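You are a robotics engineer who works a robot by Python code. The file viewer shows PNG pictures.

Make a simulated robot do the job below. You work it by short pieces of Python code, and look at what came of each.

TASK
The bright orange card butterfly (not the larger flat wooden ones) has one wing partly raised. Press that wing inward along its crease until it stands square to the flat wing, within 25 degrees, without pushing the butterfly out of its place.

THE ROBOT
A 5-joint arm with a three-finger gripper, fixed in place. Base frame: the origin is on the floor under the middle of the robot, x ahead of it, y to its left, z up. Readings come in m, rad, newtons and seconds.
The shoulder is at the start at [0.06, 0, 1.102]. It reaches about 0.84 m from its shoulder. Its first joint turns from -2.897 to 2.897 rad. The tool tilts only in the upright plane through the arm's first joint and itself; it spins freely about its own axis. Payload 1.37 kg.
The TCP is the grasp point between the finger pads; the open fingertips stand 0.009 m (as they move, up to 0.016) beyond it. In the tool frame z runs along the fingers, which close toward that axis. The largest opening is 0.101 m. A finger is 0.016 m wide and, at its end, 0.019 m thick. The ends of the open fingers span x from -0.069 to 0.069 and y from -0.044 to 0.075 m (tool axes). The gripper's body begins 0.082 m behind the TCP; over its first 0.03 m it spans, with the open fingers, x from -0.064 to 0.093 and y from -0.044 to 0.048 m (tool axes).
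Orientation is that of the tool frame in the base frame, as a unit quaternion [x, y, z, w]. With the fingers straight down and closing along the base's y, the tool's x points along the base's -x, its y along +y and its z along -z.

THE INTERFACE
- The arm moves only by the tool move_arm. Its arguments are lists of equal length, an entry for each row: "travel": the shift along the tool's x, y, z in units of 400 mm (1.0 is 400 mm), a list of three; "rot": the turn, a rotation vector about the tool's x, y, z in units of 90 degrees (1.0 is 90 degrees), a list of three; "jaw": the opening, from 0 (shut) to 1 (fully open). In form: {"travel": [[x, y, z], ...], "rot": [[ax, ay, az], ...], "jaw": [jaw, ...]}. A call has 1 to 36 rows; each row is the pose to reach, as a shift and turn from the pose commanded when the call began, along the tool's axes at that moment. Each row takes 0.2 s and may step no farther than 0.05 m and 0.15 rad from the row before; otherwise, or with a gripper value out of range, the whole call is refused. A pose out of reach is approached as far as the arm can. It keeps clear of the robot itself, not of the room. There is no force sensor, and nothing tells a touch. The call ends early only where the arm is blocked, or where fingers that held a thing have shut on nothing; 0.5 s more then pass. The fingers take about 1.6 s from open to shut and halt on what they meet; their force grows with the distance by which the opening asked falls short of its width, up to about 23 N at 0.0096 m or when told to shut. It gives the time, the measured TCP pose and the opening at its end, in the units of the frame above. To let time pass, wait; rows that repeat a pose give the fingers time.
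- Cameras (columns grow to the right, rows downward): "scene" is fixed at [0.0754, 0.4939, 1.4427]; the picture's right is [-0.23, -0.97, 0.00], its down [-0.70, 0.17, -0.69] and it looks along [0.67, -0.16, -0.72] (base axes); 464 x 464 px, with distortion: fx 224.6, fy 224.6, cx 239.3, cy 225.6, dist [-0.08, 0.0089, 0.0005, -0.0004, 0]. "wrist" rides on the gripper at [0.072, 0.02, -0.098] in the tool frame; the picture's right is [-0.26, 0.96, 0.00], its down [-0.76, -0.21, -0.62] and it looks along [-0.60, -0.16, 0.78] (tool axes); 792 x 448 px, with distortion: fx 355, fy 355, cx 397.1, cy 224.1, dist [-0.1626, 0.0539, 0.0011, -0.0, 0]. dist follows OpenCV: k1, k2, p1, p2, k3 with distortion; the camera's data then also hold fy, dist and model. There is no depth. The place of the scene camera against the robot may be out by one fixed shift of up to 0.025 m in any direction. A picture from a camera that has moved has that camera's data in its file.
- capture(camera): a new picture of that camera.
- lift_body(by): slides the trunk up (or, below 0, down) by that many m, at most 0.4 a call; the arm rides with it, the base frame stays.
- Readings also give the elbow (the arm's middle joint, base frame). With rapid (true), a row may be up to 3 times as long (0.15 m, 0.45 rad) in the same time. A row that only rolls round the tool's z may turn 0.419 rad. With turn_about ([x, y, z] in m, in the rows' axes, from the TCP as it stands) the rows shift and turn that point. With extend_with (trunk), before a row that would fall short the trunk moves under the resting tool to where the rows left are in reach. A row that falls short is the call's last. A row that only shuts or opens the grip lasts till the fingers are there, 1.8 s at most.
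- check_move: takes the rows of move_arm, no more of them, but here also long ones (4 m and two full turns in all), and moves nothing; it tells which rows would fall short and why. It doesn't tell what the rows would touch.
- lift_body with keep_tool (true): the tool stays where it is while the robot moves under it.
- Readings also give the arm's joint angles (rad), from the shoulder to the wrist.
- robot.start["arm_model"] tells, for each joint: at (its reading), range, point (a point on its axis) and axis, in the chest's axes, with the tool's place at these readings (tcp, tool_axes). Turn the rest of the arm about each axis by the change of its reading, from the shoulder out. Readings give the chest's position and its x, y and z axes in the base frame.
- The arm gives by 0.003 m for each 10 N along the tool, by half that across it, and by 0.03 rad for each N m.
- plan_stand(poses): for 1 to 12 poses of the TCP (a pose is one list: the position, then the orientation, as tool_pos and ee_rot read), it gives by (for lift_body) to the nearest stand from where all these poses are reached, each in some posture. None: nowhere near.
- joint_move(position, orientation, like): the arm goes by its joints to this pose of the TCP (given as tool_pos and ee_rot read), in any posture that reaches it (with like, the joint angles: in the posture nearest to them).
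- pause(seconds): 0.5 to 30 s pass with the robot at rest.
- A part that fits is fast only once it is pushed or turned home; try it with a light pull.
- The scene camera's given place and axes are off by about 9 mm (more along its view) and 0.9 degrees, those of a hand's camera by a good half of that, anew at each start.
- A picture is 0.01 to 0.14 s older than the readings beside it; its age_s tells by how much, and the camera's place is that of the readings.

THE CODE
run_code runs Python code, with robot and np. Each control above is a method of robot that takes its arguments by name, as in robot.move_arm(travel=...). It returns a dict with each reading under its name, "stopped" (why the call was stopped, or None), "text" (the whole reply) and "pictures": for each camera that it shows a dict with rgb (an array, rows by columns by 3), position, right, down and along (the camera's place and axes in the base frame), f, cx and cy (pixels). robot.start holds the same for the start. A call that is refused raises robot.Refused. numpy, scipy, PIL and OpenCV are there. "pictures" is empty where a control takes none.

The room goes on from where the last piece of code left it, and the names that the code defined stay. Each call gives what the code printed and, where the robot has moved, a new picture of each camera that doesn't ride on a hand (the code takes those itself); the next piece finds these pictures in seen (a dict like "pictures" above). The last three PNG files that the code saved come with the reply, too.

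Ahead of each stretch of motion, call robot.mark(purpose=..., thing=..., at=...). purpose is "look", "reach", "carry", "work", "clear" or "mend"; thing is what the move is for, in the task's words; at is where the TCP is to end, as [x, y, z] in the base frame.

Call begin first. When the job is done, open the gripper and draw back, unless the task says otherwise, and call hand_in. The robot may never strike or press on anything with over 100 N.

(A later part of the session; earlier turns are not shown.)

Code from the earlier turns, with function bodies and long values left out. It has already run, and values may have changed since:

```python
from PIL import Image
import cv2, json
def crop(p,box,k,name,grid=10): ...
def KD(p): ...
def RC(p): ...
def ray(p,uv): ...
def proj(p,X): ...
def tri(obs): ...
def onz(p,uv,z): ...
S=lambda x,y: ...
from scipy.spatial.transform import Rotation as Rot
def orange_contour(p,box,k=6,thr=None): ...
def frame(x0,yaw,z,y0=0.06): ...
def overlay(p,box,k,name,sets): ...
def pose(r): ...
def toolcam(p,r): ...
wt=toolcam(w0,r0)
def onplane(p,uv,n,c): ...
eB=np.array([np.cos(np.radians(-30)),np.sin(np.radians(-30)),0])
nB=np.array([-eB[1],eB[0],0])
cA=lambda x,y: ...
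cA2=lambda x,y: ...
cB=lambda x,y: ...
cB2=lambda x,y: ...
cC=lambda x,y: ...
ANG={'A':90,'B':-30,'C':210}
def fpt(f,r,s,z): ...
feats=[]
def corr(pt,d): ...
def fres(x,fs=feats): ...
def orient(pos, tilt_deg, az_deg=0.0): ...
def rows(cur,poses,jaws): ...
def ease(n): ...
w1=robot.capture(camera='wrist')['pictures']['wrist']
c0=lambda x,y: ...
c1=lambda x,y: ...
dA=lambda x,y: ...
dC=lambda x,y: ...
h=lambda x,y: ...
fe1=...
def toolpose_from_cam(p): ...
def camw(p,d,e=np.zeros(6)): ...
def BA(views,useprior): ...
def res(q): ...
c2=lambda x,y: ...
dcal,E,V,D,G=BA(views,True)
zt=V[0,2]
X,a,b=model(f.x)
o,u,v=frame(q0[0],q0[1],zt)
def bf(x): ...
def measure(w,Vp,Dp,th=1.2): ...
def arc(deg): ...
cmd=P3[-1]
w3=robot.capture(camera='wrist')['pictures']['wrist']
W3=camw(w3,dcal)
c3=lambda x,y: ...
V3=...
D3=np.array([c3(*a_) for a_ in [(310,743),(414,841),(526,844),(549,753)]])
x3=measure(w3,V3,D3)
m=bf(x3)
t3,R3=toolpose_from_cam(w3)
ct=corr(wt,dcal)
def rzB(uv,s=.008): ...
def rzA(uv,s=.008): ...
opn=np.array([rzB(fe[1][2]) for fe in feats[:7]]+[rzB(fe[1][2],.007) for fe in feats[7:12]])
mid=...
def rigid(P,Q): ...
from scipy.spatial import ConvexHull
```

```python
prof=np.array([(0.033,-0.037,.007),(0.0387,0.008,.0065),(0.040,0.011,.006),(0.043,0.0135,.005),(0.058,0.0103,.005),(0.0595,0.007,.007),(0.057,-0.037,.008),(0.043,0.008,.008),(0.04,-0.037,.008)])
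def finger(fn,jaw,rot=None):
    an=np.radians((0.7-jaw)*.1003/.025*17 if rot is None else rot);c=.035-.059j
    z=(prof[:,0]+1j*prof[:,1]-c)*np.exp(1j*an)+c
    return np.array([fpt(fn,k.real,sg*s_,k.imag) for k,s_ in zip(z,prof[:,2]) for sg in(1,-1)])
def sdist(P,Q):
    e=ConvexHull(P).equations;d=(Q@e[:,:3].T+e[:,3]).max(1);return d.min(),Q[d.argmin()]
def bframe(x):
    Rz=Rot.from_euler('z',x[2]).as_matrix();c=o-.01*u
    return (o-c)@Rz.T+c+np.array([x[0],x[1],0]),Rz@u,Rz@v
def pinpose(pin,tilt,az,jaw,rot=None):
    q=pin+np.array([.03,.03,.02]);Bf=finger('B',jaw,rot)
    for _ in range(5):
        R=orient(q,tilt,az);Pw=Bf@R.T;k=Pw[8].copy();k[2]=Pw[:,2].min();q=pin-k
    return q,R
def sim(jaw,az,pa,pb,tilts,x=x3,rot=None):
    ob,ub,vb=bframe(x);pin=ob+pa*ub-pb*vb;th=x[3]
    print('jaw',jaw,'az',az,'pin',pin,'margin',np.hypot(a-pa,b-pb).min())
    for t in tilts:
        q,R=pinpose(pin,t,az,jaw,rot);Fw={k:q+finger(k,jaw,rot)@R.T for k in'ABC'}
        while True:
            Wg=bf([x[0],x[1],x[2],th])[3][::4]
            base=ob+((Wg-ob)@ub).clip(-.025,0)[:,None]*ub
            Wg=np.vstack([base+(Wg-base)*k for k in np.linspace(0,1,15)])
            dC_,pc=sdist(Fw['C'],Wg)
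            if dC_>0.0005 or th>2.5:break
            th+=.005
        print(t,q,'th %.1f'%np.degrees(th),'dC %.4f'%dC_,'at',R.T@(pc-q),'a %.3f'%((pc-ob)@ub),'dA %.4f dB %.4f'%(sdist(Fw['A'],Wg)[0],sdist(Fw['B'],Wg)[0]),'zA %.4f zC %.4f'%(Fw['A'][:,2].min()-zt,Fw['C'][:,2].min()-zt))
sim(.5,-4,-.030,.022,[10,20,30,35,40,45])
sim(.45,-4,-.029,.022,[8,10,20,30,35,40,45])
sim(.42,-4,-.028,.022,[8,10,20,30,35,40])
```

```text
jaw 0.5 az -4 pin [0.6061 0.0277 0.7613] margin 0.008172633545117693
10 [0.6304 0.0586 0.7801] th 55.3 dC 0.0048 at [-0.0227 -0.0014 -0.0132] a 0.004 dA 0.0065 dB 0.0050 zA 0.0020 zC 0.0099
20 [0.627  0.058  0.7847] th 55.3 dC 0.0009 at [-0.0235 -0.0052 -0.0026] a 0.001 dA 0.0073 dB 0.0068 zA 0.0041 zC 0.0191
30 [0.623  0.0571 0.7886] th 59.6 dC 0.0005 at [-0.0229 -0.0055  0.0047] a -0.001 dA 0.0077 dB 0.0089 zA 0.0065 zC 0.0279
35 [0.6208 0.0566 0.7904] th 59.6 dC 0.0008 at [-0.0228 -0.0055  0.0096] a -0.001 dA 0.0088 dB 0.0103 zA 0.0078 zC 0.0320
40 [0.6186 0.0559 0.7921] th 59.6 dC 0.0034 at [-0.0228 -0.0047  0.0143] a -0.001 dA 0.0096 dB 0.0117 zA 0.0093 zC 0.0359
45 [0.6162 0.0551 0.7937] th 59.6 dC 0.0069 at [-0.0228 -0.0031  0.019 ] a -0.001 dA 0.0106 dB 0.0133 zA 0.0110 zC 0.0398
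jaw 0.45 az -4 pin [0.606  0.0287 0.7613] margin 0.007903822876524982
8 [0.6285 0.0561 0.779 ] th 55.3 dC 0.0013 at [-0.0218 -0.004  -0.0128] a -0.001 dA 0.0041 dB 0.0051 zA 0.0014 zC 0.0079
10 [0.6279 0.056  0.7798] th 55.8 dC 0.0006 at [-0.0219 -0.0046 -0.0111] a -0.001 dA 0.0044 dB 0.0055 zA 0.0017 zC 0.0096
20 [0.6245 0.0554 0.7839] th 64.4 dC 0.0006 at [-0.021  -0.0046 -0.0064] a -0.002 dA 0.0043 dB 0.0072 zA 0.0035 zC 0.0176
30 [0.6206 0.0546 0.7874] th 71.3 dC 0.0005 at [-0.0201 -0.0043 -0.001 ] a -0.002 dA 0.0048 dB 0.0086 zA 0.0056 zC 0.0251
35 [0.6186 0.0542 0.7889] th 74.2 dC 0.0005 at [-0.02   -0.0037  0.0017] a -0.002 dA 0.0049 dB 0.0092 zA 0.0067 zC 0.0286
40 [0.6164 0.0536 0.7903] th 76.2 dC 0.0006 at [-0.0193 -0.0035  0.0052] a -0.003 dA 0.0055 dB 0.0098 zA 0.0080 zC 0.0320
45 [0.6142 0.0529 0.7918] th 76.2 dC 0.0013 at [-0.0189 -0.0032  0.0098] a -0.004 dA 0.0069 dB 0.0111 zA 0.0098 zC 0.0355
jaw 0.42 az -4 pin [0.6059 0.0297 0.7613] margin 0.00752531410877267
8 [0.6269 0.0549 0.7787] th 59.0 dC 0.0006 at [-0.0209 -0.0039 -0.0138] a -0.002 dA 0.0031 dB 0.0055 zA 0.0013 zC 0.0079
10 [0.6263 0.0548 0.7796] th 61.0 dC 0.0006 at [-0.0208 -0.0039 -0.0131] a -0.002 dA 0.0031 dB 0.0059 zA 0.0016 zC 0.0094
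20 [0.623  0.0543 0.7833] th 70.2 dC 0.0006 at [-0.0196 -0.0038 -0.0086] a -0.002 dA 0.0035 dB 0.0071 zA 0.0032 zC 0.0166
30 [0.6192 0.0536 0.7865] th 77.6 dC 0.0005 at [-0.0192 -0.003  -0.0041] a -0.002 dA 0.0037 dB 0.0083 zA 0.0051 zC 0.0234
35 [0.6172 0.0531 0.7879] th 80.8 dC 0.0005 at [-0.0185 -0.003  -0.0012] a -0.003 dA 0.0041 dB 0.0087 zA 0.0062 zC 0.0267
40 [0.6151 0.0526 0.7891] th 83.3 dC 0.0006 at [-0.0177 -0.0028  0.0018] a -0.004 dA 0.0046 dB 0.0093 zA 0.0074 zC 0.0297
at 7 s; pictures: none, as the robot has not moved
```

```python
def pinpose(pin,tilt,az,jaw,rot=None):
    q=pin+np.array([.03,.03,.02]);Bf=finger('B',jaw,rot)
    for _ in range(5):
        R=orient(q,tilt,az);Pw=Bf@R.T;k=(Pw[8]+Pw[9])/2;k[2]=Pw[:,2].min();q=pin-k
    return q,R
def wingpts(x,th):
    ob,ub,vb=bframe(x);Wg=bf([x[0],x[1],x[2],th])[3][::4]
    base=ob+((Wg-ob)@ub).clip(-.025,0)[:,None]*ub
    return np.vstack([base+(Wg-base)*k for k in np.linspace(0,1,15)])
def render(q,R,jaw,x):
    c=dict(ct);c['position']=q+R@ct['position']
    for k in('right','down','along'):c[k]=R@ct[k]
    im=np.full((448,792,3),200,np.uint8);m=bf(x)
    cv2.fillPoly(im,[proj(c,m[2]).astype(np.int32)],(255,170,100));cv2.fillPoly(im,[proj(c,m[3]).astype(np.int32)],(200,100,50))
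    for p_ in proj(c,np.r_[m[0],m[1]]):cv2.circle(im,tuple(int(k) for k in p_),3,(0,0,0),-1)
    for k in'CAB':
        Pf=finger(k,jaw);Pb=np.r_[Pf[[0,1,12,13,16,17]],[fpt(k,r_,s_,-.075) for r_ in(.024,.047) for s_ in(-.008,.008)]]
        for P in(Pf,Pb):
            hl=cv2.convexHull(proj(ct,P).astype(np.int32))
            if k=='C':cv2.polylines(im,[hl],True,(120,100,0),1)
            else:cv2.fillPoly(im,[hl],(190,160,40))
    return im
def sim2(az,pa,pb,seq,x=x3):
    ob,ub,vb=bframe(x);pin=ob+pa*ub-pb*vb;th=x[3];ims=[]
    print('az',az,'pin',pin,'margin',np.hypot(a-pa,b-pb).min())
    for t,jaw in seq:
        q,R=pinpose(pin,t,az,jaw);Fw={k:q+finger(k,jaw)@R.T for k in'ABC'}
        while True:
            Wg=wingpts(x,th);dC_,pc=sdist(Fw['C'],Wg);dA_,pA=sdist(Fw['A'],Wg)
            if min(dC_,dA_)>0.0005 or th>2.5:break
            th+=.005
        if dA_<dC_:pc=pA
        print('%.0f %.2f'%(t,jaw),q,'th %.1f'%np.degrees(th),'dC %.4f'%dC_,'ztool %.4f'%(R.T@(pc-q))[2],'a %.3f h %.3f'%((pc-ob)@ub,pc[2]-zt),'dA %.4f dB %.4f'%(dA_,sdist(Fw['B'],Wg)[0]),'zA %.4f zC %.4f'%(Fw['A'][:,2].min()-zt,Fw['C'][:,2].min()-zt))
        ims.append(render(q,R,jaw,[x[0],x[1],x[2],th]))
    return np.hstack([ims[0],ims[-1]])
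i1=sim2(-24,.012,.033,[(10,.5),(10,.46),(13,.42),(16,.39),(19,.36),(22,.33),(25,.30),(27,.27)])
i2=sim2(-54,-.002,.029,[(10,.5),(10,.46),(13,.42),(16,.39),(19,.36),(22,.33),(25,.30)])
i3=sim2(-40,.004,.031,[(10,.54),(10,.5),(10,.46),(13,.42),(16,.39),(19,.36),(22,.33),(25,.30)])
Image.fromarray(np.vstack([i1,i2,i3])).save('sim.png')
```

```text
az -24 pin [0.5907 0.0683 0.7613] margin 0.011538359139071907
10 0.50 [0.6211 0.0917 0.7816] th 71.9 dC 0.0007 ztool -0.0199 a 0.013 h 0.043 dA 0.0323 dB 0.0166 zA 0.0064 zC 0.0104
10 0.46 [0.6183 0.0897 0.7813] th 77.9 dC 0.0007 ztool -0.0218 a 0.012 h 0.044 dA 0.0282 dB 0.0159 zA 0.0058 zC 0.0101
13 0.42 [0.6146 0.0874 0.7823] th 86.8 dC 0.0006 ztool -0.0213 a 0.011 h 0.045 dA 0.0235 dB 0.0150 zA 0.0067 zC 0.0121
16 0.39 [0.6116 0.0856 0.7831] th 93.9 dC 0.0006 ztool -0.0173 a 0.011 h 0.042 dA 0.0196 dB 0.0142 zA 0.0076 zC 0.0137
19 0.36 [0.6086 0.0838 0.7835] th 107.4 dC 0.0006 ztool 0.0038 a 0.014 h 0.020 dA 0.0158 dB 0.0116 zA 0.0082 zC 0.0148
22 0.33 [0.6058 0.082  0.7835] th 119.4 dC 0.0005 ztool 0.0066 a 0.014 h 0.018 dA 0.0117 dB 0.0082 zA 0.0086 zC 0.0154
25 0.30 [0.603  0.0802 0.7832] th 129.7 dC 0.0006 ztool 0.0064 a 0.013 h 0.017 dA 0.0075 dB 0.0044 zA 0.0087 zC 0.0155
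27 0.27 [0.6006 0.0787 0.7823] th 138.6 dC 0.0006 ztool 0.0083 a 0.013 h 0.014 dA 0.0034 dB 0.0005 zA 0.0083 zC 0.0148
az -54 pin [0.5962 0.0548 0.7613] margin 0.007398442685146738
10 0.50 [0.634  0.0585 0.782 ] th 71.6 dC 0.0045 ztool -0.0168 a 0.023 h 0.038 dA 0.0005 dB 0.0133 zA 0.0090 zC 0.0090
10 0.46 [0.6305 0.0582 0.7816] th 79.6 dC 0.0039 ztool -0.0202 a 0.022 h 0.041 dA 0.0006 dB 0.0133 zA 0.0089 zC 0.0088
13 0.42 [0.6261 0.0576 0.7826] th 88.8 dC 0.0025 ztool -0.0212 a 0.020 h 0.043 dA 0.0007 dB 0.0131 zA 0.0106 zC 0.0105
16 0.39 [0.6225 0.0571 0.7834] th 95.6 dC 0.0010 ztool -0.0212 a 0.019 h 0.044 dA 0.0006 dB 0.0126 zA 0.0119 zC 0.0117
19 0.36 [0.6189 0.0565 0.7837] th 106.2 dC 0.0006 ztool 0.0030 a -0.016 h 0.020 dA 0.0012 dB 0.0109 zA 0.0129 zC 0.0125
22 0.33 [0.6154 0.056  0.7837] th 118.3 dC 0.0006 ztool 0.0031 a -0.014 h 0.019 dA 0.0013 dB 0.0076 zA 0.0134 zC 0.0129
25 0.30 [0.6121 0.0555 0.7833] th 129.2 dC 0.0005 ztool 0.0056 a -0.012 h 0.016 dA 0.0013 dB 0.0039 zA 0.0136 zC 0.0129
az -40 pin [0.5935 0.0606 0.7613] margin 0.010396383346391607
10 0.54 [0.6325 0.0751 0.7822] th 55.3 dC 0.0031 ztool -0.0045 a -0.008 h 0.027 dA 0.0138 dB 0.0131 zA 0.0082 zC 0.0102
10 0.50 [0.6292 0.0739 0.782 ] th 60.7 dC 0.0005 ztool -0.0063 a -0.008 h 0.029 dA 0.0105 dB 0.0137 zA 0.0081 zC 0.0099
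10 0.46 [0.6259 0.0728 0.7816] th 71.6 dC 0.0006 ztool -0.0100 a -0.008 h 0.032 dA 0.0084 dB 0.0137 zA 0.0077 zC 0.0096
13 0.42 [0.6217 0.0713 0.7827] th 83.9 dC 0.0006 ztool -0.0111 a -0.008 h 0.034 dA 0.0057 dB 0.0136 zA 0.0090 zC 0.0116
16 0.39 [0.6183 0.0701 0.7835] th 93.1 dC 0.0006 ztool -0.0112 a -0.007 h 0.035 dA 0.0033 dB 0.0131 zA 0.0102 zC 0.0131
19 0.36 [0.6149 0.0689 0.7838] th 103.7 dC 0.0005 ztool 0.0049 a -0.003 h 0.019 dA 0.0009 dB 0.0117 zA 0.0110 zC 0.0141
22 0.33 [0.6116 0.0678 0.7838] th 127.7 dC 0.0038 ztool 0.0028 a 0.020 h 0.019 dA 0.0005 dB 0.0043 zA 0.0115 zC 0.0146
25 0.30 [0.6085 0.0666 0.7834] th 137.2 dC 0.0035 ztool 0.0048 a 0.020 h 0.016 dA 0.0006 dB 0.0003 zA 0.0116 zC 0.0147
at 7 s; pictures: sim.png
```

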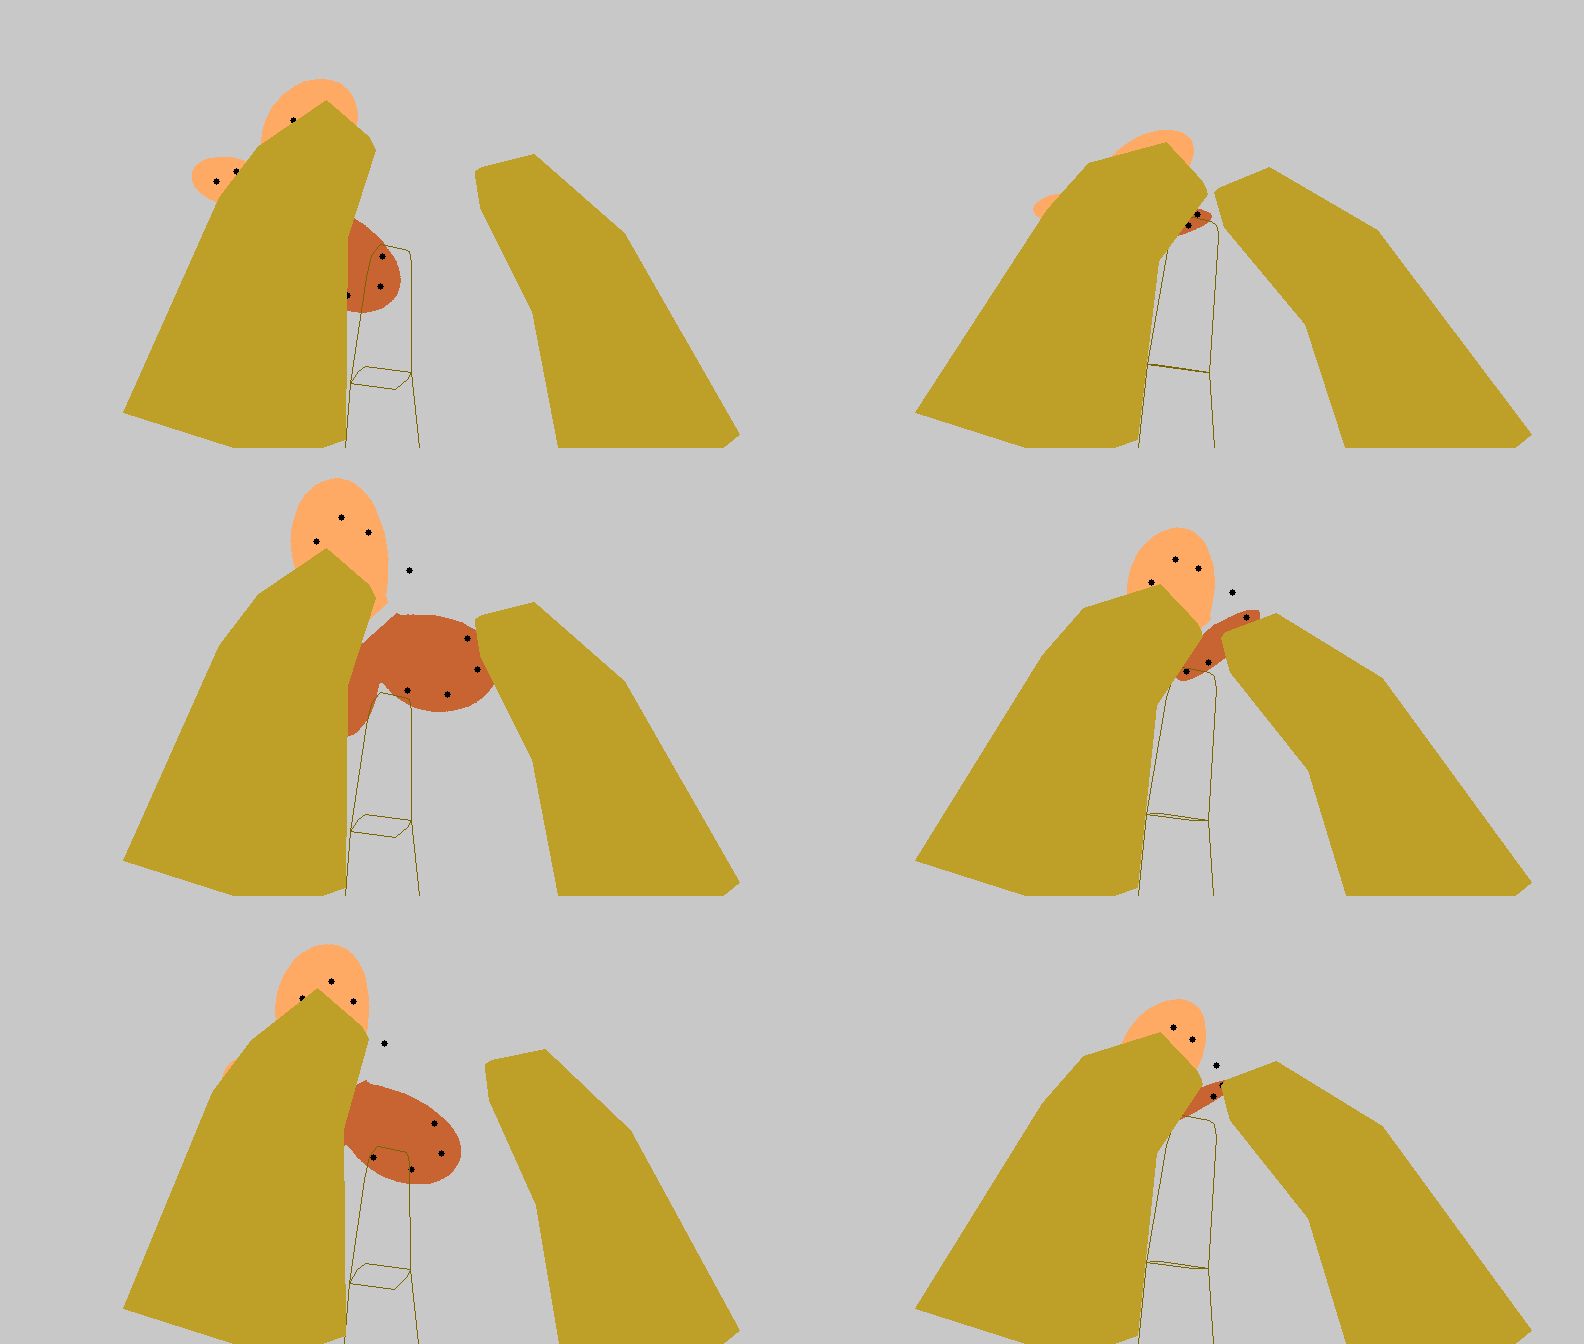

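```python
i1=sim2(-24,.011,.032,[(7,.62),(8,.59),(11,.56),(14,.53),(16,.50),(18,.47),(20,.44),(21,.41),(22,.38)])
ob,ub,vb=bframe(x3);pin=ob+.011*ub-.032*vb
qe,Re=pinpose(pin+[0,0,.001],7,-24,.62)
qs=cmd[0];n=10;P4=[];J4=[];Wg=wingpts(x3,x3[3])
sm=lambda t:(lambda t:t*t*(3-2*t))(np.clip(t,0,1))
for i in range(1,n+1):
    s_=sm(i/7);sz=sm((i-1)/9)
    q=qs+(qe-qs)*np.array([sm(i/6),s_,sz]);R=orient(q,7*s_,-24*s_);j=.7-.08*sm((i-1)/5)
    P4.append((q,R));J4.append(j)
    Fw={k:q+finger(k,j)@R.T for k in'ABC'}
    print(q,round(j,3),[round(sdist(Fw[k],Wg)[0],4) for k in'ABC'],[round(Fw[k][:,2].min()-zt,4) for k in'ABC'])
print(robot.check_move(**rows(cmd,P4,J4))['text'])
```

```text
az -24 pin [0.5918 0.0674 0.7613] margin 0.011966151744981742
7 0.62 [0.6316 0.0971 0.7794] th 55.3 dC 0.0056 ztool -0.0171 a 0.014 h 0.037 dA 0.0439 dB 0.0171 zA 0.0039 zC 0.0075
8 0.59 [0.6292 0.0955 0.7803] th 55.3 dC 0.0023 ztool -0.0157 a 0.013 h 0.037 dA 0.0408 dB 0.0173 zA 0.0048 zC 0.0087
11 0.56 [0.6262 0.0937 0.7826] th 60.4 dC 0.0006 ztool -0.0146 a 0.013 h 0.039 dA 0.0373 dB 0.0171 zA 0.0071 zC 0.0120
14 0.53 [0.623  0.0918 0.7844] th 68.7 dC 0.0006 ztool -0.0152 a 0.012 h 0.042 dA 0.0337 dB 0.0165 zA 0.0092 zC 0.0149
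16 0.50 [0.6202 0.0901 0.7853] th 75.3 dC 0.0006 ztool -0.0156 a 0.012 h 0.044 dA 0.0302 dB 0.0159 zA 0.0102 zC 0.0163
18 0.47 [0.6174 0.0883 0.7859] th 82.2 dC 0.0006 ztool -0.0161 a 0.010 h 0.045 dA 0.0267 dB 0.0151 zA 0.0107 zC 0.0173
20 0.44 [0.6147 0.0866 0.7863] th 88.8 dC 0.0007 ztool -0.0163 a 0.010 h 0.045 dA 0.0231 dB 0.0143 zA 0.0110 zC 0.0180
21 0.41 [0.6123 0.085  0.7859] th 94.2 dC 0.0006 ztool -0.0168 a 0.009 h 0.045 dA 0.0196 dB 0.0136 zA 0.0107 zC 0.0177
22 0.38 [0.61   0.0834 0.7853] th 99.4 dC 0.0005 ztool -0.0142 a 0.009 h 0.041 dA 0.0161 dB 0.0130 zA 0.0102 zC 0.0173
[0.6112 0.0677 0.8034] 0.7 [np.float64(0.0383), np.float64(0.0376), np.float64(0.0005)] [np.float64(0.0285), np.float64(0.0284), np.float64(0.0289)]
[0.6153 0.0722 0.8027] 0.692 [np.float64(0.0372), np.float64(0.0346), np.float64(0.004)] [np.float64(0.0273), np.float64(0.027), np.float64(0.0288)]
[0.6206 0.0783 0.8005] 0.672 [np.float64(0.0368), np.float64(0.0299), np.float64(0.0066)] [np.float64(0.0249), np.float64(0.0239), np.float64(0.0273)]
[0.6259 0.0849 0.7975] 0.648 [np.float64(0.0377), np.float64(0.0245), np.float64(0.0075)] [np.float64(0.0216), np.float64(0.0198), np.float64(0.0248)]
[0.63   0.091  0.7938] 0.628 [np.float64(0.04), np.float64(0.0196), np.float64(0.0077)] [np.float64(0.0181), np.float64(0.0153), np.float64(0.0216)]
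[0.6316 0.0954 0.79  ] 0.62 [np.float64(0.0428), np.float64(0.0174), np.float64(0.0071)] [np.float64(0.0144), np.float64(0.0109), np.float64(0.018)]
[0.6316 0.0971 0.7863] 0.62 [np.float64(0.0441), np.float64(0.0175), np.float64(0.0065)] [np.float64(0.0109), np.float64(0.007), np.float64(0.0145)]
[0.6316 0.0971 0.7833] 0.62 [np.float64(0.044), np.float64(0.0171), np.float64(0.0061)] [np.float64(0.0078), np.float64(0.0039), np.float64(0.0114)]
[0.6316 0.0971 0.7811] 0.62 [np.float64(0.0439), np.float64(0.017), np.float64(0.0058)] [np.float64(0.0057), np.float64(0.0018), np.float64(0.0093)]
[0.6316 0.0971 0.7804] 0.62 [np.float64(0.0439), np.float64(0.0171), np.float64(0.0057)] [np.float64(0.0049), np.float64(0.001), np.float64(0.0085)]
every row is in reach
at 7 s; pictures: scene
```

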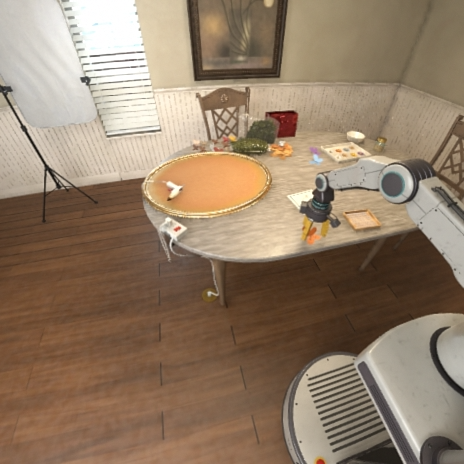

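```python
robot.mark(purpose='mend',thing='flat wing of the orange card butterfly (hold it down after it slid)',at=[float(k) for k in P4[-1][0]])
r4=robot.move_arm(**rows(cmd,P4,J4));cmd=P4[-1]
print(r4['text'],r4['stopped'])
w4=robot.capture(camera='wrist')['pictures']['wrist']
W4=camw(w4,dcal);t4,R4=toolpose_from_cam(w4);print(t4,cmd[0],Rot.from_matrix(R4@cmd[1].T).as_rotvec())
m=bf(x3)
def fedges(j,rot=None):
    o_=[]
    for k in'ABC':
        P=finger(k,j,rot)
        for sg in(0,1):
            Q=P[sg:14:2]
            for p_,q_ in zip(Q[:-1],Q[1:]):o_+=list(np.linspace(p_,q_,max(2,int(np.linalg.norm(p_-q_)/.0012))))
    return proj(ct,np.array(o_))
overlay(w4,(160,30,560,360),3,'o.png',[(proj(W4,m[3][::4]),(0,0,255)),(proj(W4,m[2][::4]),(0,255,0)),(fedges(.62),(255,0,0))])
crop(w4,(170,30,440,330),4,'w4c.png',20)
```

```text
t: 8.8
tool_pos: [0.6326, 0.0959, 0.7809]
ee_rot: [-0.052, 0.997, 0.007, 0.059]
grip_width: 0.0624
joint angles: [-0.166, 1.279, 0.0, 1.031, 0.0, 0.712, 0.063]
elbow: [0.3908, 0.0536, 1.1646]
joints allow a turn about the tool's z of: [2.793, -2.967]
trunk travel left (down, up): [-0.501, 0.089]
chest position: [0.0008, 0.0009, 1.1002]
chest axes: [[1.0, 0.0, -0.0005], [0.0, 1.0, -0.001], [0.0005, 0.001, 1.0]] None
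[0.6322 0.0961 0.781 ] [0.6316 0.0971 0.7804] [-0.0009  0.0026  0.0032]
at 9 s; pictures: scene, o.png, w4c.png
```

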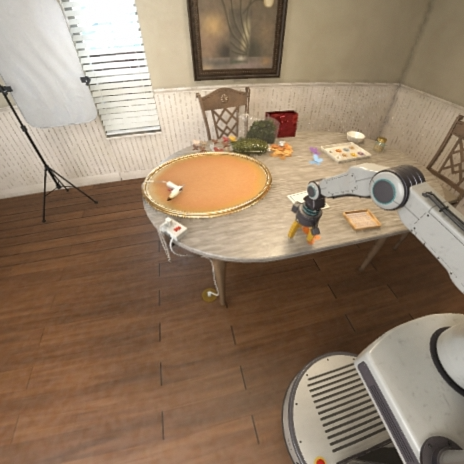

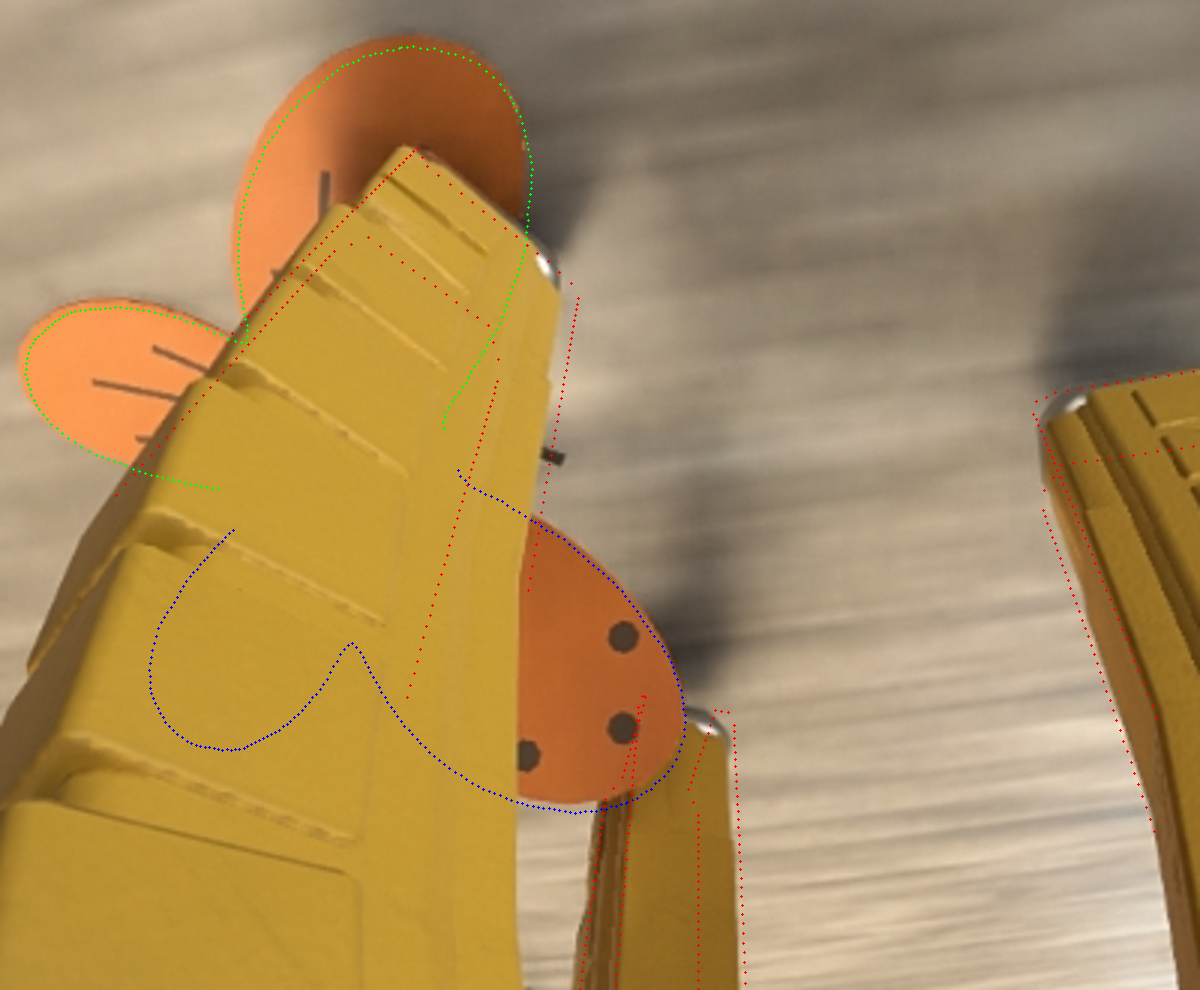

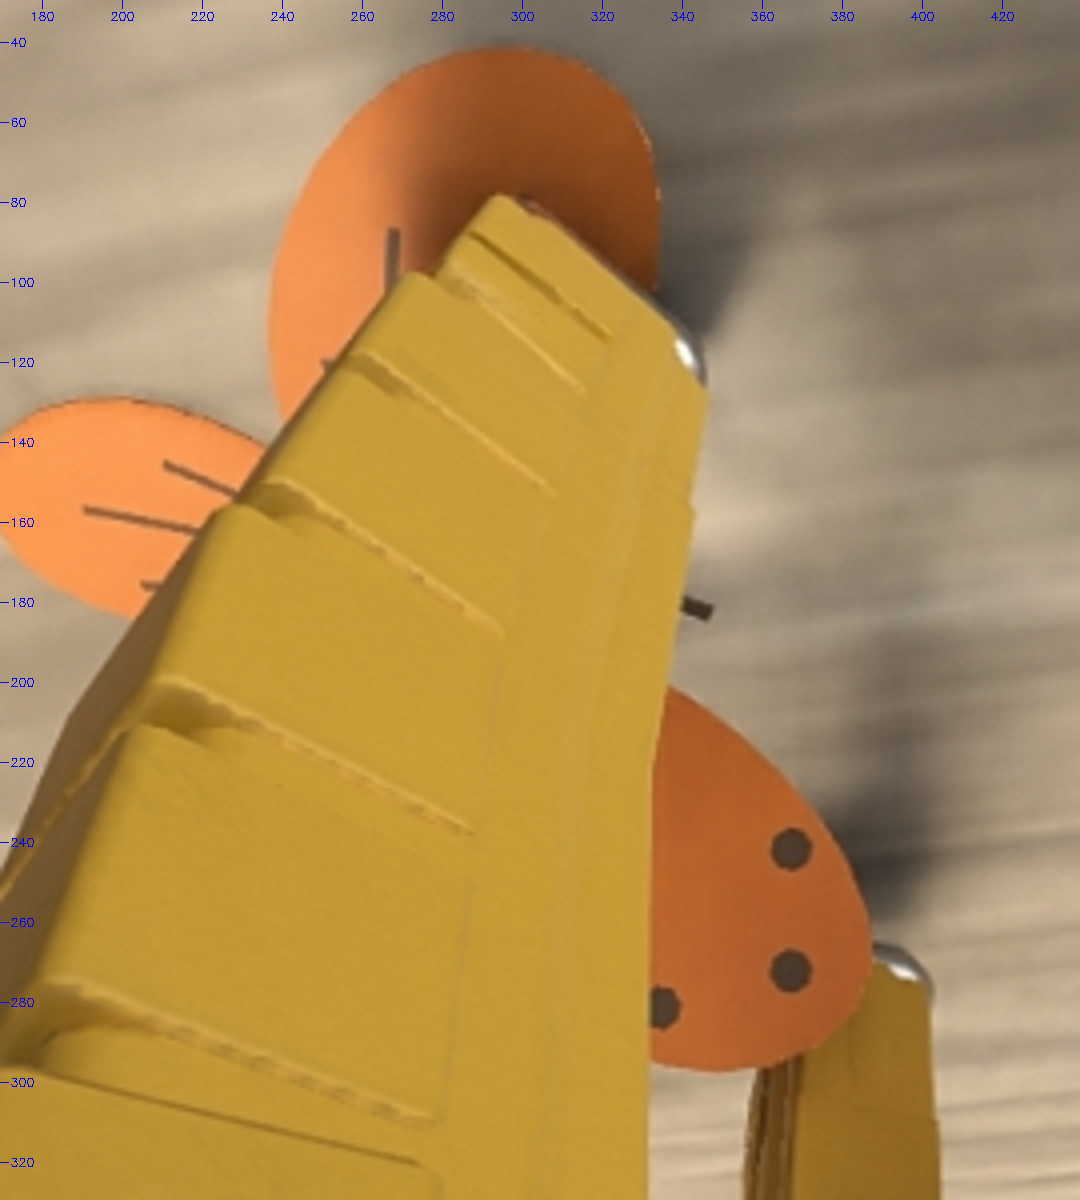

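```python
c4=lambda x,y:(170+x/4-.5,30+y/4-.5);N_=(np.nan,np.nan)
V4=np.array([c4(142,584),c4(84,509),c4(164,464),c4(324,360),c4(394,228),N_,N_,N_,N_])
D4=np.array([N_,c4(661,1008),c4(791,971),c4(791,849)])
x4=measure(w4,V4,D4)
def fit_finger(wa,wb,k,rot0=0.):
    # rotation of the distal link of finger k from picture wa (jaw .7) to wb, by its side face
    sg=-1 if k=='A' else 1
    rr,zz=np.meshgrid(np.arange(.039,.0565,.00025),np.arange(-.028,.0075,.00025));Z=(rr+1j*zz).ravel()
    def samp(w,Z):
        an=np.radians(ANG[k]);P=np.c_[Z.real*np.cos(an)-sg*.008*np.sin(an),Z.real*np.sin(an)+sg*.008*np.cos(an),Z.imag]
        uv=proj(ct,P).astype(np.float32);g=np.log(w['rgb'].astype(np.float32).mean(2)+5)
        I=cv2.remap(g,uv[:,0].reshape(rr.shape),uv[:,1].reshape(rr.shape),cv2.INTER_LINEAR)
        I=cv2.GaussianBlur(I,(0,0),.8);M=np.hypot(*np.gradient(I));M=cv2.GaussianBlur(np.minimum(M,.04),(0,0),1.2);return (M-M.mean())/M.std()
    A=samp(wa,Z);c=.048-.005j
    from scipy.optimize import minimize
    best=None
    for r_ in np.arange(rot0*.6-1,rot0*1.2+1,.3):
        e=np.exp(1j*np.radians(r_));dc=(c-(.035-.059j))*(e-1)
        for dz in np.arange(-2,2.1,.5):
            sc_=(A*samp(wb,(Z-c)*e+c+dc+1j*dz/1000)).mean()
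            if best is None or sc_>best[0]:best=(sc_,[r_,dc.real*1000,dc.imag*1000+dz])
    fn=lambda x:-(A*samp(wb,(Z-c)*np.exp(1j*np.radians(x[0]))+c+(x[1]+1j*x[2])/1000)).mean()
    r_=minimize(fn,best[1],method='Nelder-Mead',options=dict(initial_simplex=np.array(best[1])+np.r_[np.zeros((1,3)),np.eye(3)*.4]))
    x=r_.x;T_=lambda z:(z-c)*np.exp(1j*np.radians(x[0]))+c+(x[1]+1j*x[2])/1000
    print(k,'score %.2f'%-r_.fun,x,'outer tip',np.round(T_(.058+.0103j),4),'model',np.round((.058+.0103j-(.035-.059j))*np.exp(1j*np.radians(rot0))+.035-.059j,4))
for k in'AB':fit_finger(w1,w4,k,5.45)
Pw=t4+finger('B',.62,4.7)@R4.T;print(Pw[[6,7,8,9]],zt)
```

```text
slide mm [-6.7564 -0.4738] yaw, angle [ 6.2655 53.8156] rms 0.17693622284000526
A score 0.80 [ 4.1739 -3.9726  0.6997] outer tip (0.0529+0.0117j) model (0.0513+0.0122j)
B score 0.92 [ 4.5766 -3.9498  0.7277] outer tip (0.0528+0.0118j) model (0.0513+0.0122j)
[[0.6012 0.0787 0.763 ]
 [0.607  0.0706 0.7635]
 [0.5887 0.0697 0.7633]
 [0.5946 0.0616 0.7638]] 0.7613100606015651
at 9 s; pictures: none, as the robot has not moved
```

```python
P5=[(cmd[0]+[0,0,-d_],cmd[1]) for d_ in(.0018,.003)]
robot.mark(purpose='work',thing='flat wing of the orange card butterfly (hold it down)',at=[float(k) for k in P5[-1][0]])
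r5=robot.move_arm(**rows(cmd,P5,[.62]*2));cmd=P5[-1]
print(r5['text'],r5['stopped'])
w5=robot.capture(camera='wrist')['pictures']['wrist']
W5=camw(w5,dcal);t5,R5=toolpose_from_cam(w5);print(t5,cmd[0],Rot.from_matrix(R5@cmd[1].T).as_rotvec())
for k in'AB':fit_finger(w1,w5,k,4.5)
def gray(w):return cv2.cvtColor(w['rgb'],cv2.COLOR_RGB2GRAY)
def track(wa,wb,P,win=15):
    P=np.array(P,np.float32);ok=~np.isnan(P[:,0]);out=np.full(P.shape,np.nan)
    Q,st,er=cv2.calcOpticalFlowPyrLK(gray(wa),gray(wb),P[ok].reshape(-1,1,2),None,winSize=(win,win),maxLevel=1)
    out[ok]=Q.reshape(-1,2);return out
Pf=np.array([(341,118),(305,100),(518,164),(394,271)],float)
print('finger shift',track(w4,w5,Pf)-Pf)
print('veins',track(w4,w5,V4)-V4,'dots',track(w4,w5,D4,21)-D4)
m=bf(x4);print('expected',proj(W5,m[0])[:5]-proj(W4,m[0])[:5],proj(W5,m[1])-proj(W4,m[1]))
crop(w5,(170,30,440,330),4,'w5c.png',20)
```

```text
t: 9.2
tool_pos: [0.6325, 0.0958, 0.7805]
ee_rot: [-0.052, 0.997, 0.006, 0.058]
grip_width: 0.0624
joint angles: [-0.166, 1.281, 0.0, 1.026, 0.0, 0.716, 0.063]
elbow: [0.3885, 0.0543, 1.1651]
joints allow a turn about the tool's z of: [2.793, -2.967]
trunk travel left (down, up): [-0.501, 0.089]
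chest position: [0.0005, 0.0009, 1.1003]
chest axes: [[1.0, 0.0001, -0.0001], [-0.0001, 1.0, -0.001], [0.0001, 0.001, 1.0]] None
[0.6321 0.0959 0.7805] [0.6316 0.0971 0.7774] [-0.0011  0.0038  0.0029]
A score 0.80 [ 4.1671 -4.0214  0.7022] outer tip (0.0528+0.0117j) model (0.0525+0.0119j)
B score 0.91 [ 5.3707 -4.0315  0.6709] outer tip (0.0525+0.0118j) model (0.0525+0.0119j)
finger shift [[ 0.3562  0.4447]
 [-0.8779 -0.7275]
 [-0.0519  0.0288]
 [-0.0061 -0.0848]]
veins [[-2.3292 -0.1096]
 [ 0.5612  1.1949]
 [ 0.3817  1.1087]
 [-0.1345 -0.7173]
 [ 0.4648  0.8729]
 [    nan     nan]
 [    nan     nan]
 [    nan     nan]
 [    nan     nan]] dots [[    nan     nan]
 [-0.7617  1.2918]
 [ 0.5883  1.2268]
 [ 0.517   1.2553]]
expected [[0.1216 1.0302]
 [0.0896 1.0138]
 [0.1257 1.0104]
 [0.2104 0.9898]
 [0.2537 0.943 ]] [[0.3128 1.2705]
 [0.3994 1.3517]
 [0.4832 1.3524]
 [0.4821 1.271 ]]
at 9 s; pictures: scene, w5c.png
```

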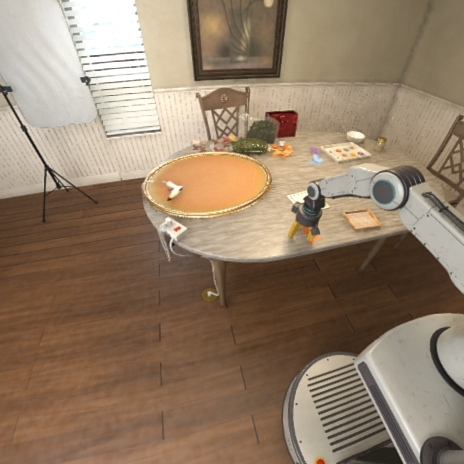

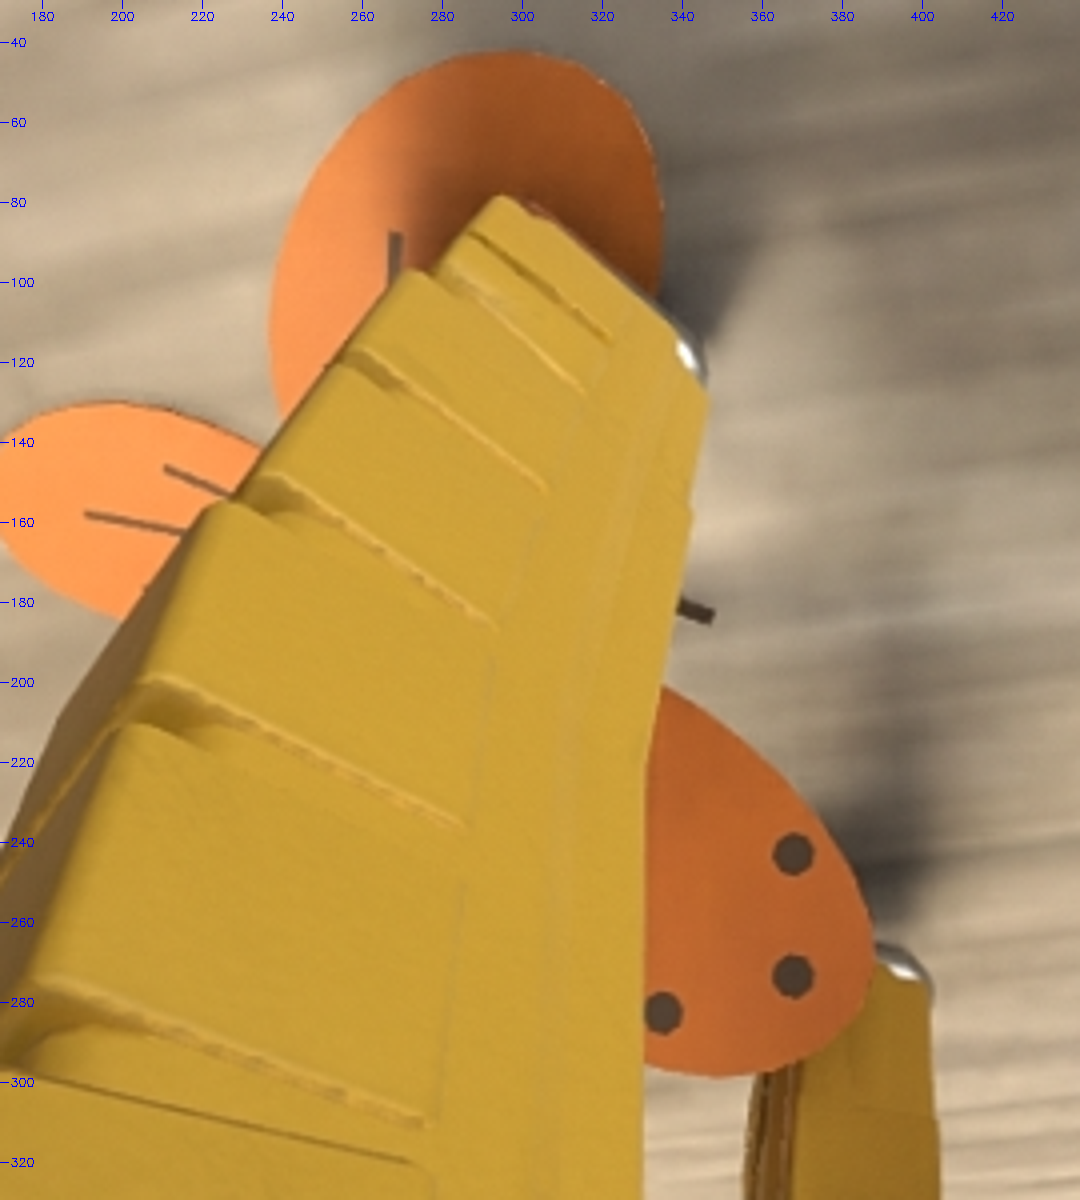

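```python
prof[4]=(0.058,0.0117,.007)
def finger(fn,jaw,rot=None):
    an=np.radians((0.7-jaw)*54 if rot is None else rot);c=.0385-.057j
    z=(prof[:,0]+1j*prof[:,1]-c)*np.exp(1j*an)+c
    return np.array([fpt(fn,k.real,sg*s_,k.imag) for k,s_ in zip(z,prof[:,2]) for sg in(1,-1)])
def pinof(q,R,j):
    Pw=q+finger('B',j)@R.T;k=(Pw[8]+Pw[9])/2;k[2]=Pw[:,2].min();return k
pin0=pinof(*cmd,.62);pa_=pinof(t5,R5,.62);print(pin0,pa_)
ob,ub,vb=bframe(x4)
tiltof=lambda j:np.interp(.62-j,[0,.031,.062,.093,.124,.155,.186,.217,.248,.279],[7,8,10,13,16,18,20,21.5,23,24.5])
_=sim2(-24,(pa_-ob)@ub,-(pa_-ob)@vb,[(tiltof(.62-.031*i),.62-.031*i) for i in range(10)],np.r_[x4[:3],.96])
def pressrow(k):   # k in half steps of the jaw
    j=.62-.0155*k
    pn=pin0+np.array([.006*min(k/6,1),0,.0012*min(k/2,1)])
    return pinpose(pn,tiltof(j),-24,j),.62-.031*np.ceil(k/2)
seq=[pressrow(k) for k in range(1,9)]
for (q,R),j in seq:print(q,j)
robot.mark(purpose='work',thing='raised wing of the orange card butterfly',at=[float(k) for k in seq[-1][0][0]])
r6=robot.move_arm(**rows(cmd,[s_[0] for s_ in seq],[s_[1] for s_ in seq]));cmd=seq[-1][0];jaw=seq[-1][1]
print(r6['text'],r6['stopped'])
w6=robot.capture(camera='wrist')['pictures']['wrist']
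W6=camw(w6,dcal);t6,R6=toolpose_from_cam(w6);print(t6,cmd[0],Rot.from_matrix(R6@cmd[1].T).as_rotvec(),pinof(t6,R6,jaw))
for k in'AB':fit_finger(w1,w6,k,11)
m=bf([x4[0]+.006,x4[1],x4[2],np.radians(69)])
overlay(w6,(160,30,560,360),3,'o.png',[(proj(W6,m[3][::4]),(0,0,255)),(proj(W6,m[2][::4]),(0,255,0)),(fedges(jaw),(255,0,0))])
crop(w6,(170,50,440,350),4,'w6c.png',20)
```

```text
[0.5907 0.0666 0.7583] [0.5912 0.0652 0.7617]
az -24 pin [0.5912 0.0652 0.7613] margin 0.012797862467841288
7 0.62 [0.6321 0.0958 0.7803] th 55.0 dC 0.0077 ztool -0.0165 a 0.012 h 0.037 dA 0.0438 dB 0.0157 zA 0.0052 zC 0.0090
8 0.59 [0.6301 0.0945 0.7813] th 55.0 dC 0.0050 ztool -0.0148 a 0.012 h 0.037 dA 0.0414 dB 0.0160 zA 0.0062 zC 0.0103
10 0.56 [0.6278 0.093  0.7829] th 55.0 dC 0.0020 ztool -0.0122 a 0.012 h 0.037 dA 0.0388 dB 0.0167 zA 0.0074 zC 0.0127
13 0.53 [0.6251 0.0915 0.785 ] th 59.3 dC 0.0005 ztool -0.0109 a 0.011 h 0.039 dA 0.0358 dB 0.0168 zA 0.0092 zC 0.0160
16 0.50 [0.6223 0.0899 0.7868] th 66.5 dC 0.0006 ztool -0.0111 a 0.010 h 0.041 dA 0.0328 dB 0.0163 zA 0.0108 zC 0.0189
18 0.46 [0.6199 0.0884 0.7877] th 72.5 dC 0.0006 ztool -0.0118 a 0.010 h 0.043 dA 0.0299 dB 0.0158 zA 0.0116 zC 0.0203
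20 0.43 [0.6175 0.0869 0.7883] th 78.2 dC 0.0006 ztool -0.0119 a 0.009 h 0.044 dA 0.0269 dB 0.0156 zA 0.0122 zC 0.0215
22 0.40 [0.6153 0.0855 0.7885] th 83.4 dC 0.0005 ztool -0.0125 a 0.009 h 0.044 dA 0.0240 dB 0.0154 zA 0.0124 zC 0.0220
23 0.37 [0.6132 0.0841 0.7885] th 88.5 dC 0.0005 ztool -0.0128 a 0.008 h 0.044 dA 0.0211 dB 0.0150 zA 0.0124 zC 0.0223
24 0.34 [0.611  0.0827 0.7883] th 93.7 dC 0.0005 ztool -0.0130 a 0.007 h 0.044 dA 0.0182 dB 0.0144 zA 0.0124 zC 0.0224
[0.6316 0.0965 0.7785] 0.589
[0.6316 0.0958 0.7795] 0.589
[0.6314 0.0951 0.7803] 0.558
[0.6313 0.0944 0.7811] 0.558
[0.6309 0.0936 0.7822] 0.527
[0.6306 0.0928 0.7832] 0.527
[0.6292 0.092  0.7842] 0.496
[0.6278 0.0912 0.785 ] 0.496
t: 11.2
tool_pos: [0.6286, 0.0894, 0.7849]
ee_rot: [-0.044, 0.989, 0.015, 0.138]
grip_width: 0.049
joint angles: [-0.155, 1.169, 0.0, 1.332, 0.0, 0.361, 0.068]
elbow: [0.3806, 0.051, 1.2026]
joints allow a turn about the tool's z of: [2.793, -2.967]
trunk travel left (down, up): [-0.501, 0.089]
chest position: [0.0008, 0.0008, 1.1002]
chest axes: [[1.0, 0.0, -0.0004], [0.0, 1.0, -0.0009], [0.0004, 0.0009, 1.0]] None
[0.6278 0.0885 0.7856] [0.6278 0.0912 0.785 ] [-0.005   0.0031  0.0033] [0.5967 0.0637 0.7603]
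A score 0.83 [ 10.2679 -10.0429   1.5345] outer tip (0.0451+0.0134j) model (0.0444+0.0134j)
B score 0.95 [ 10.5117 -10.0375   1.4848] outer tip (0.045+0.0134j) model (0.0444+0.0134j)
at 11 s; pictures: scene, o.png, w6c.png
```

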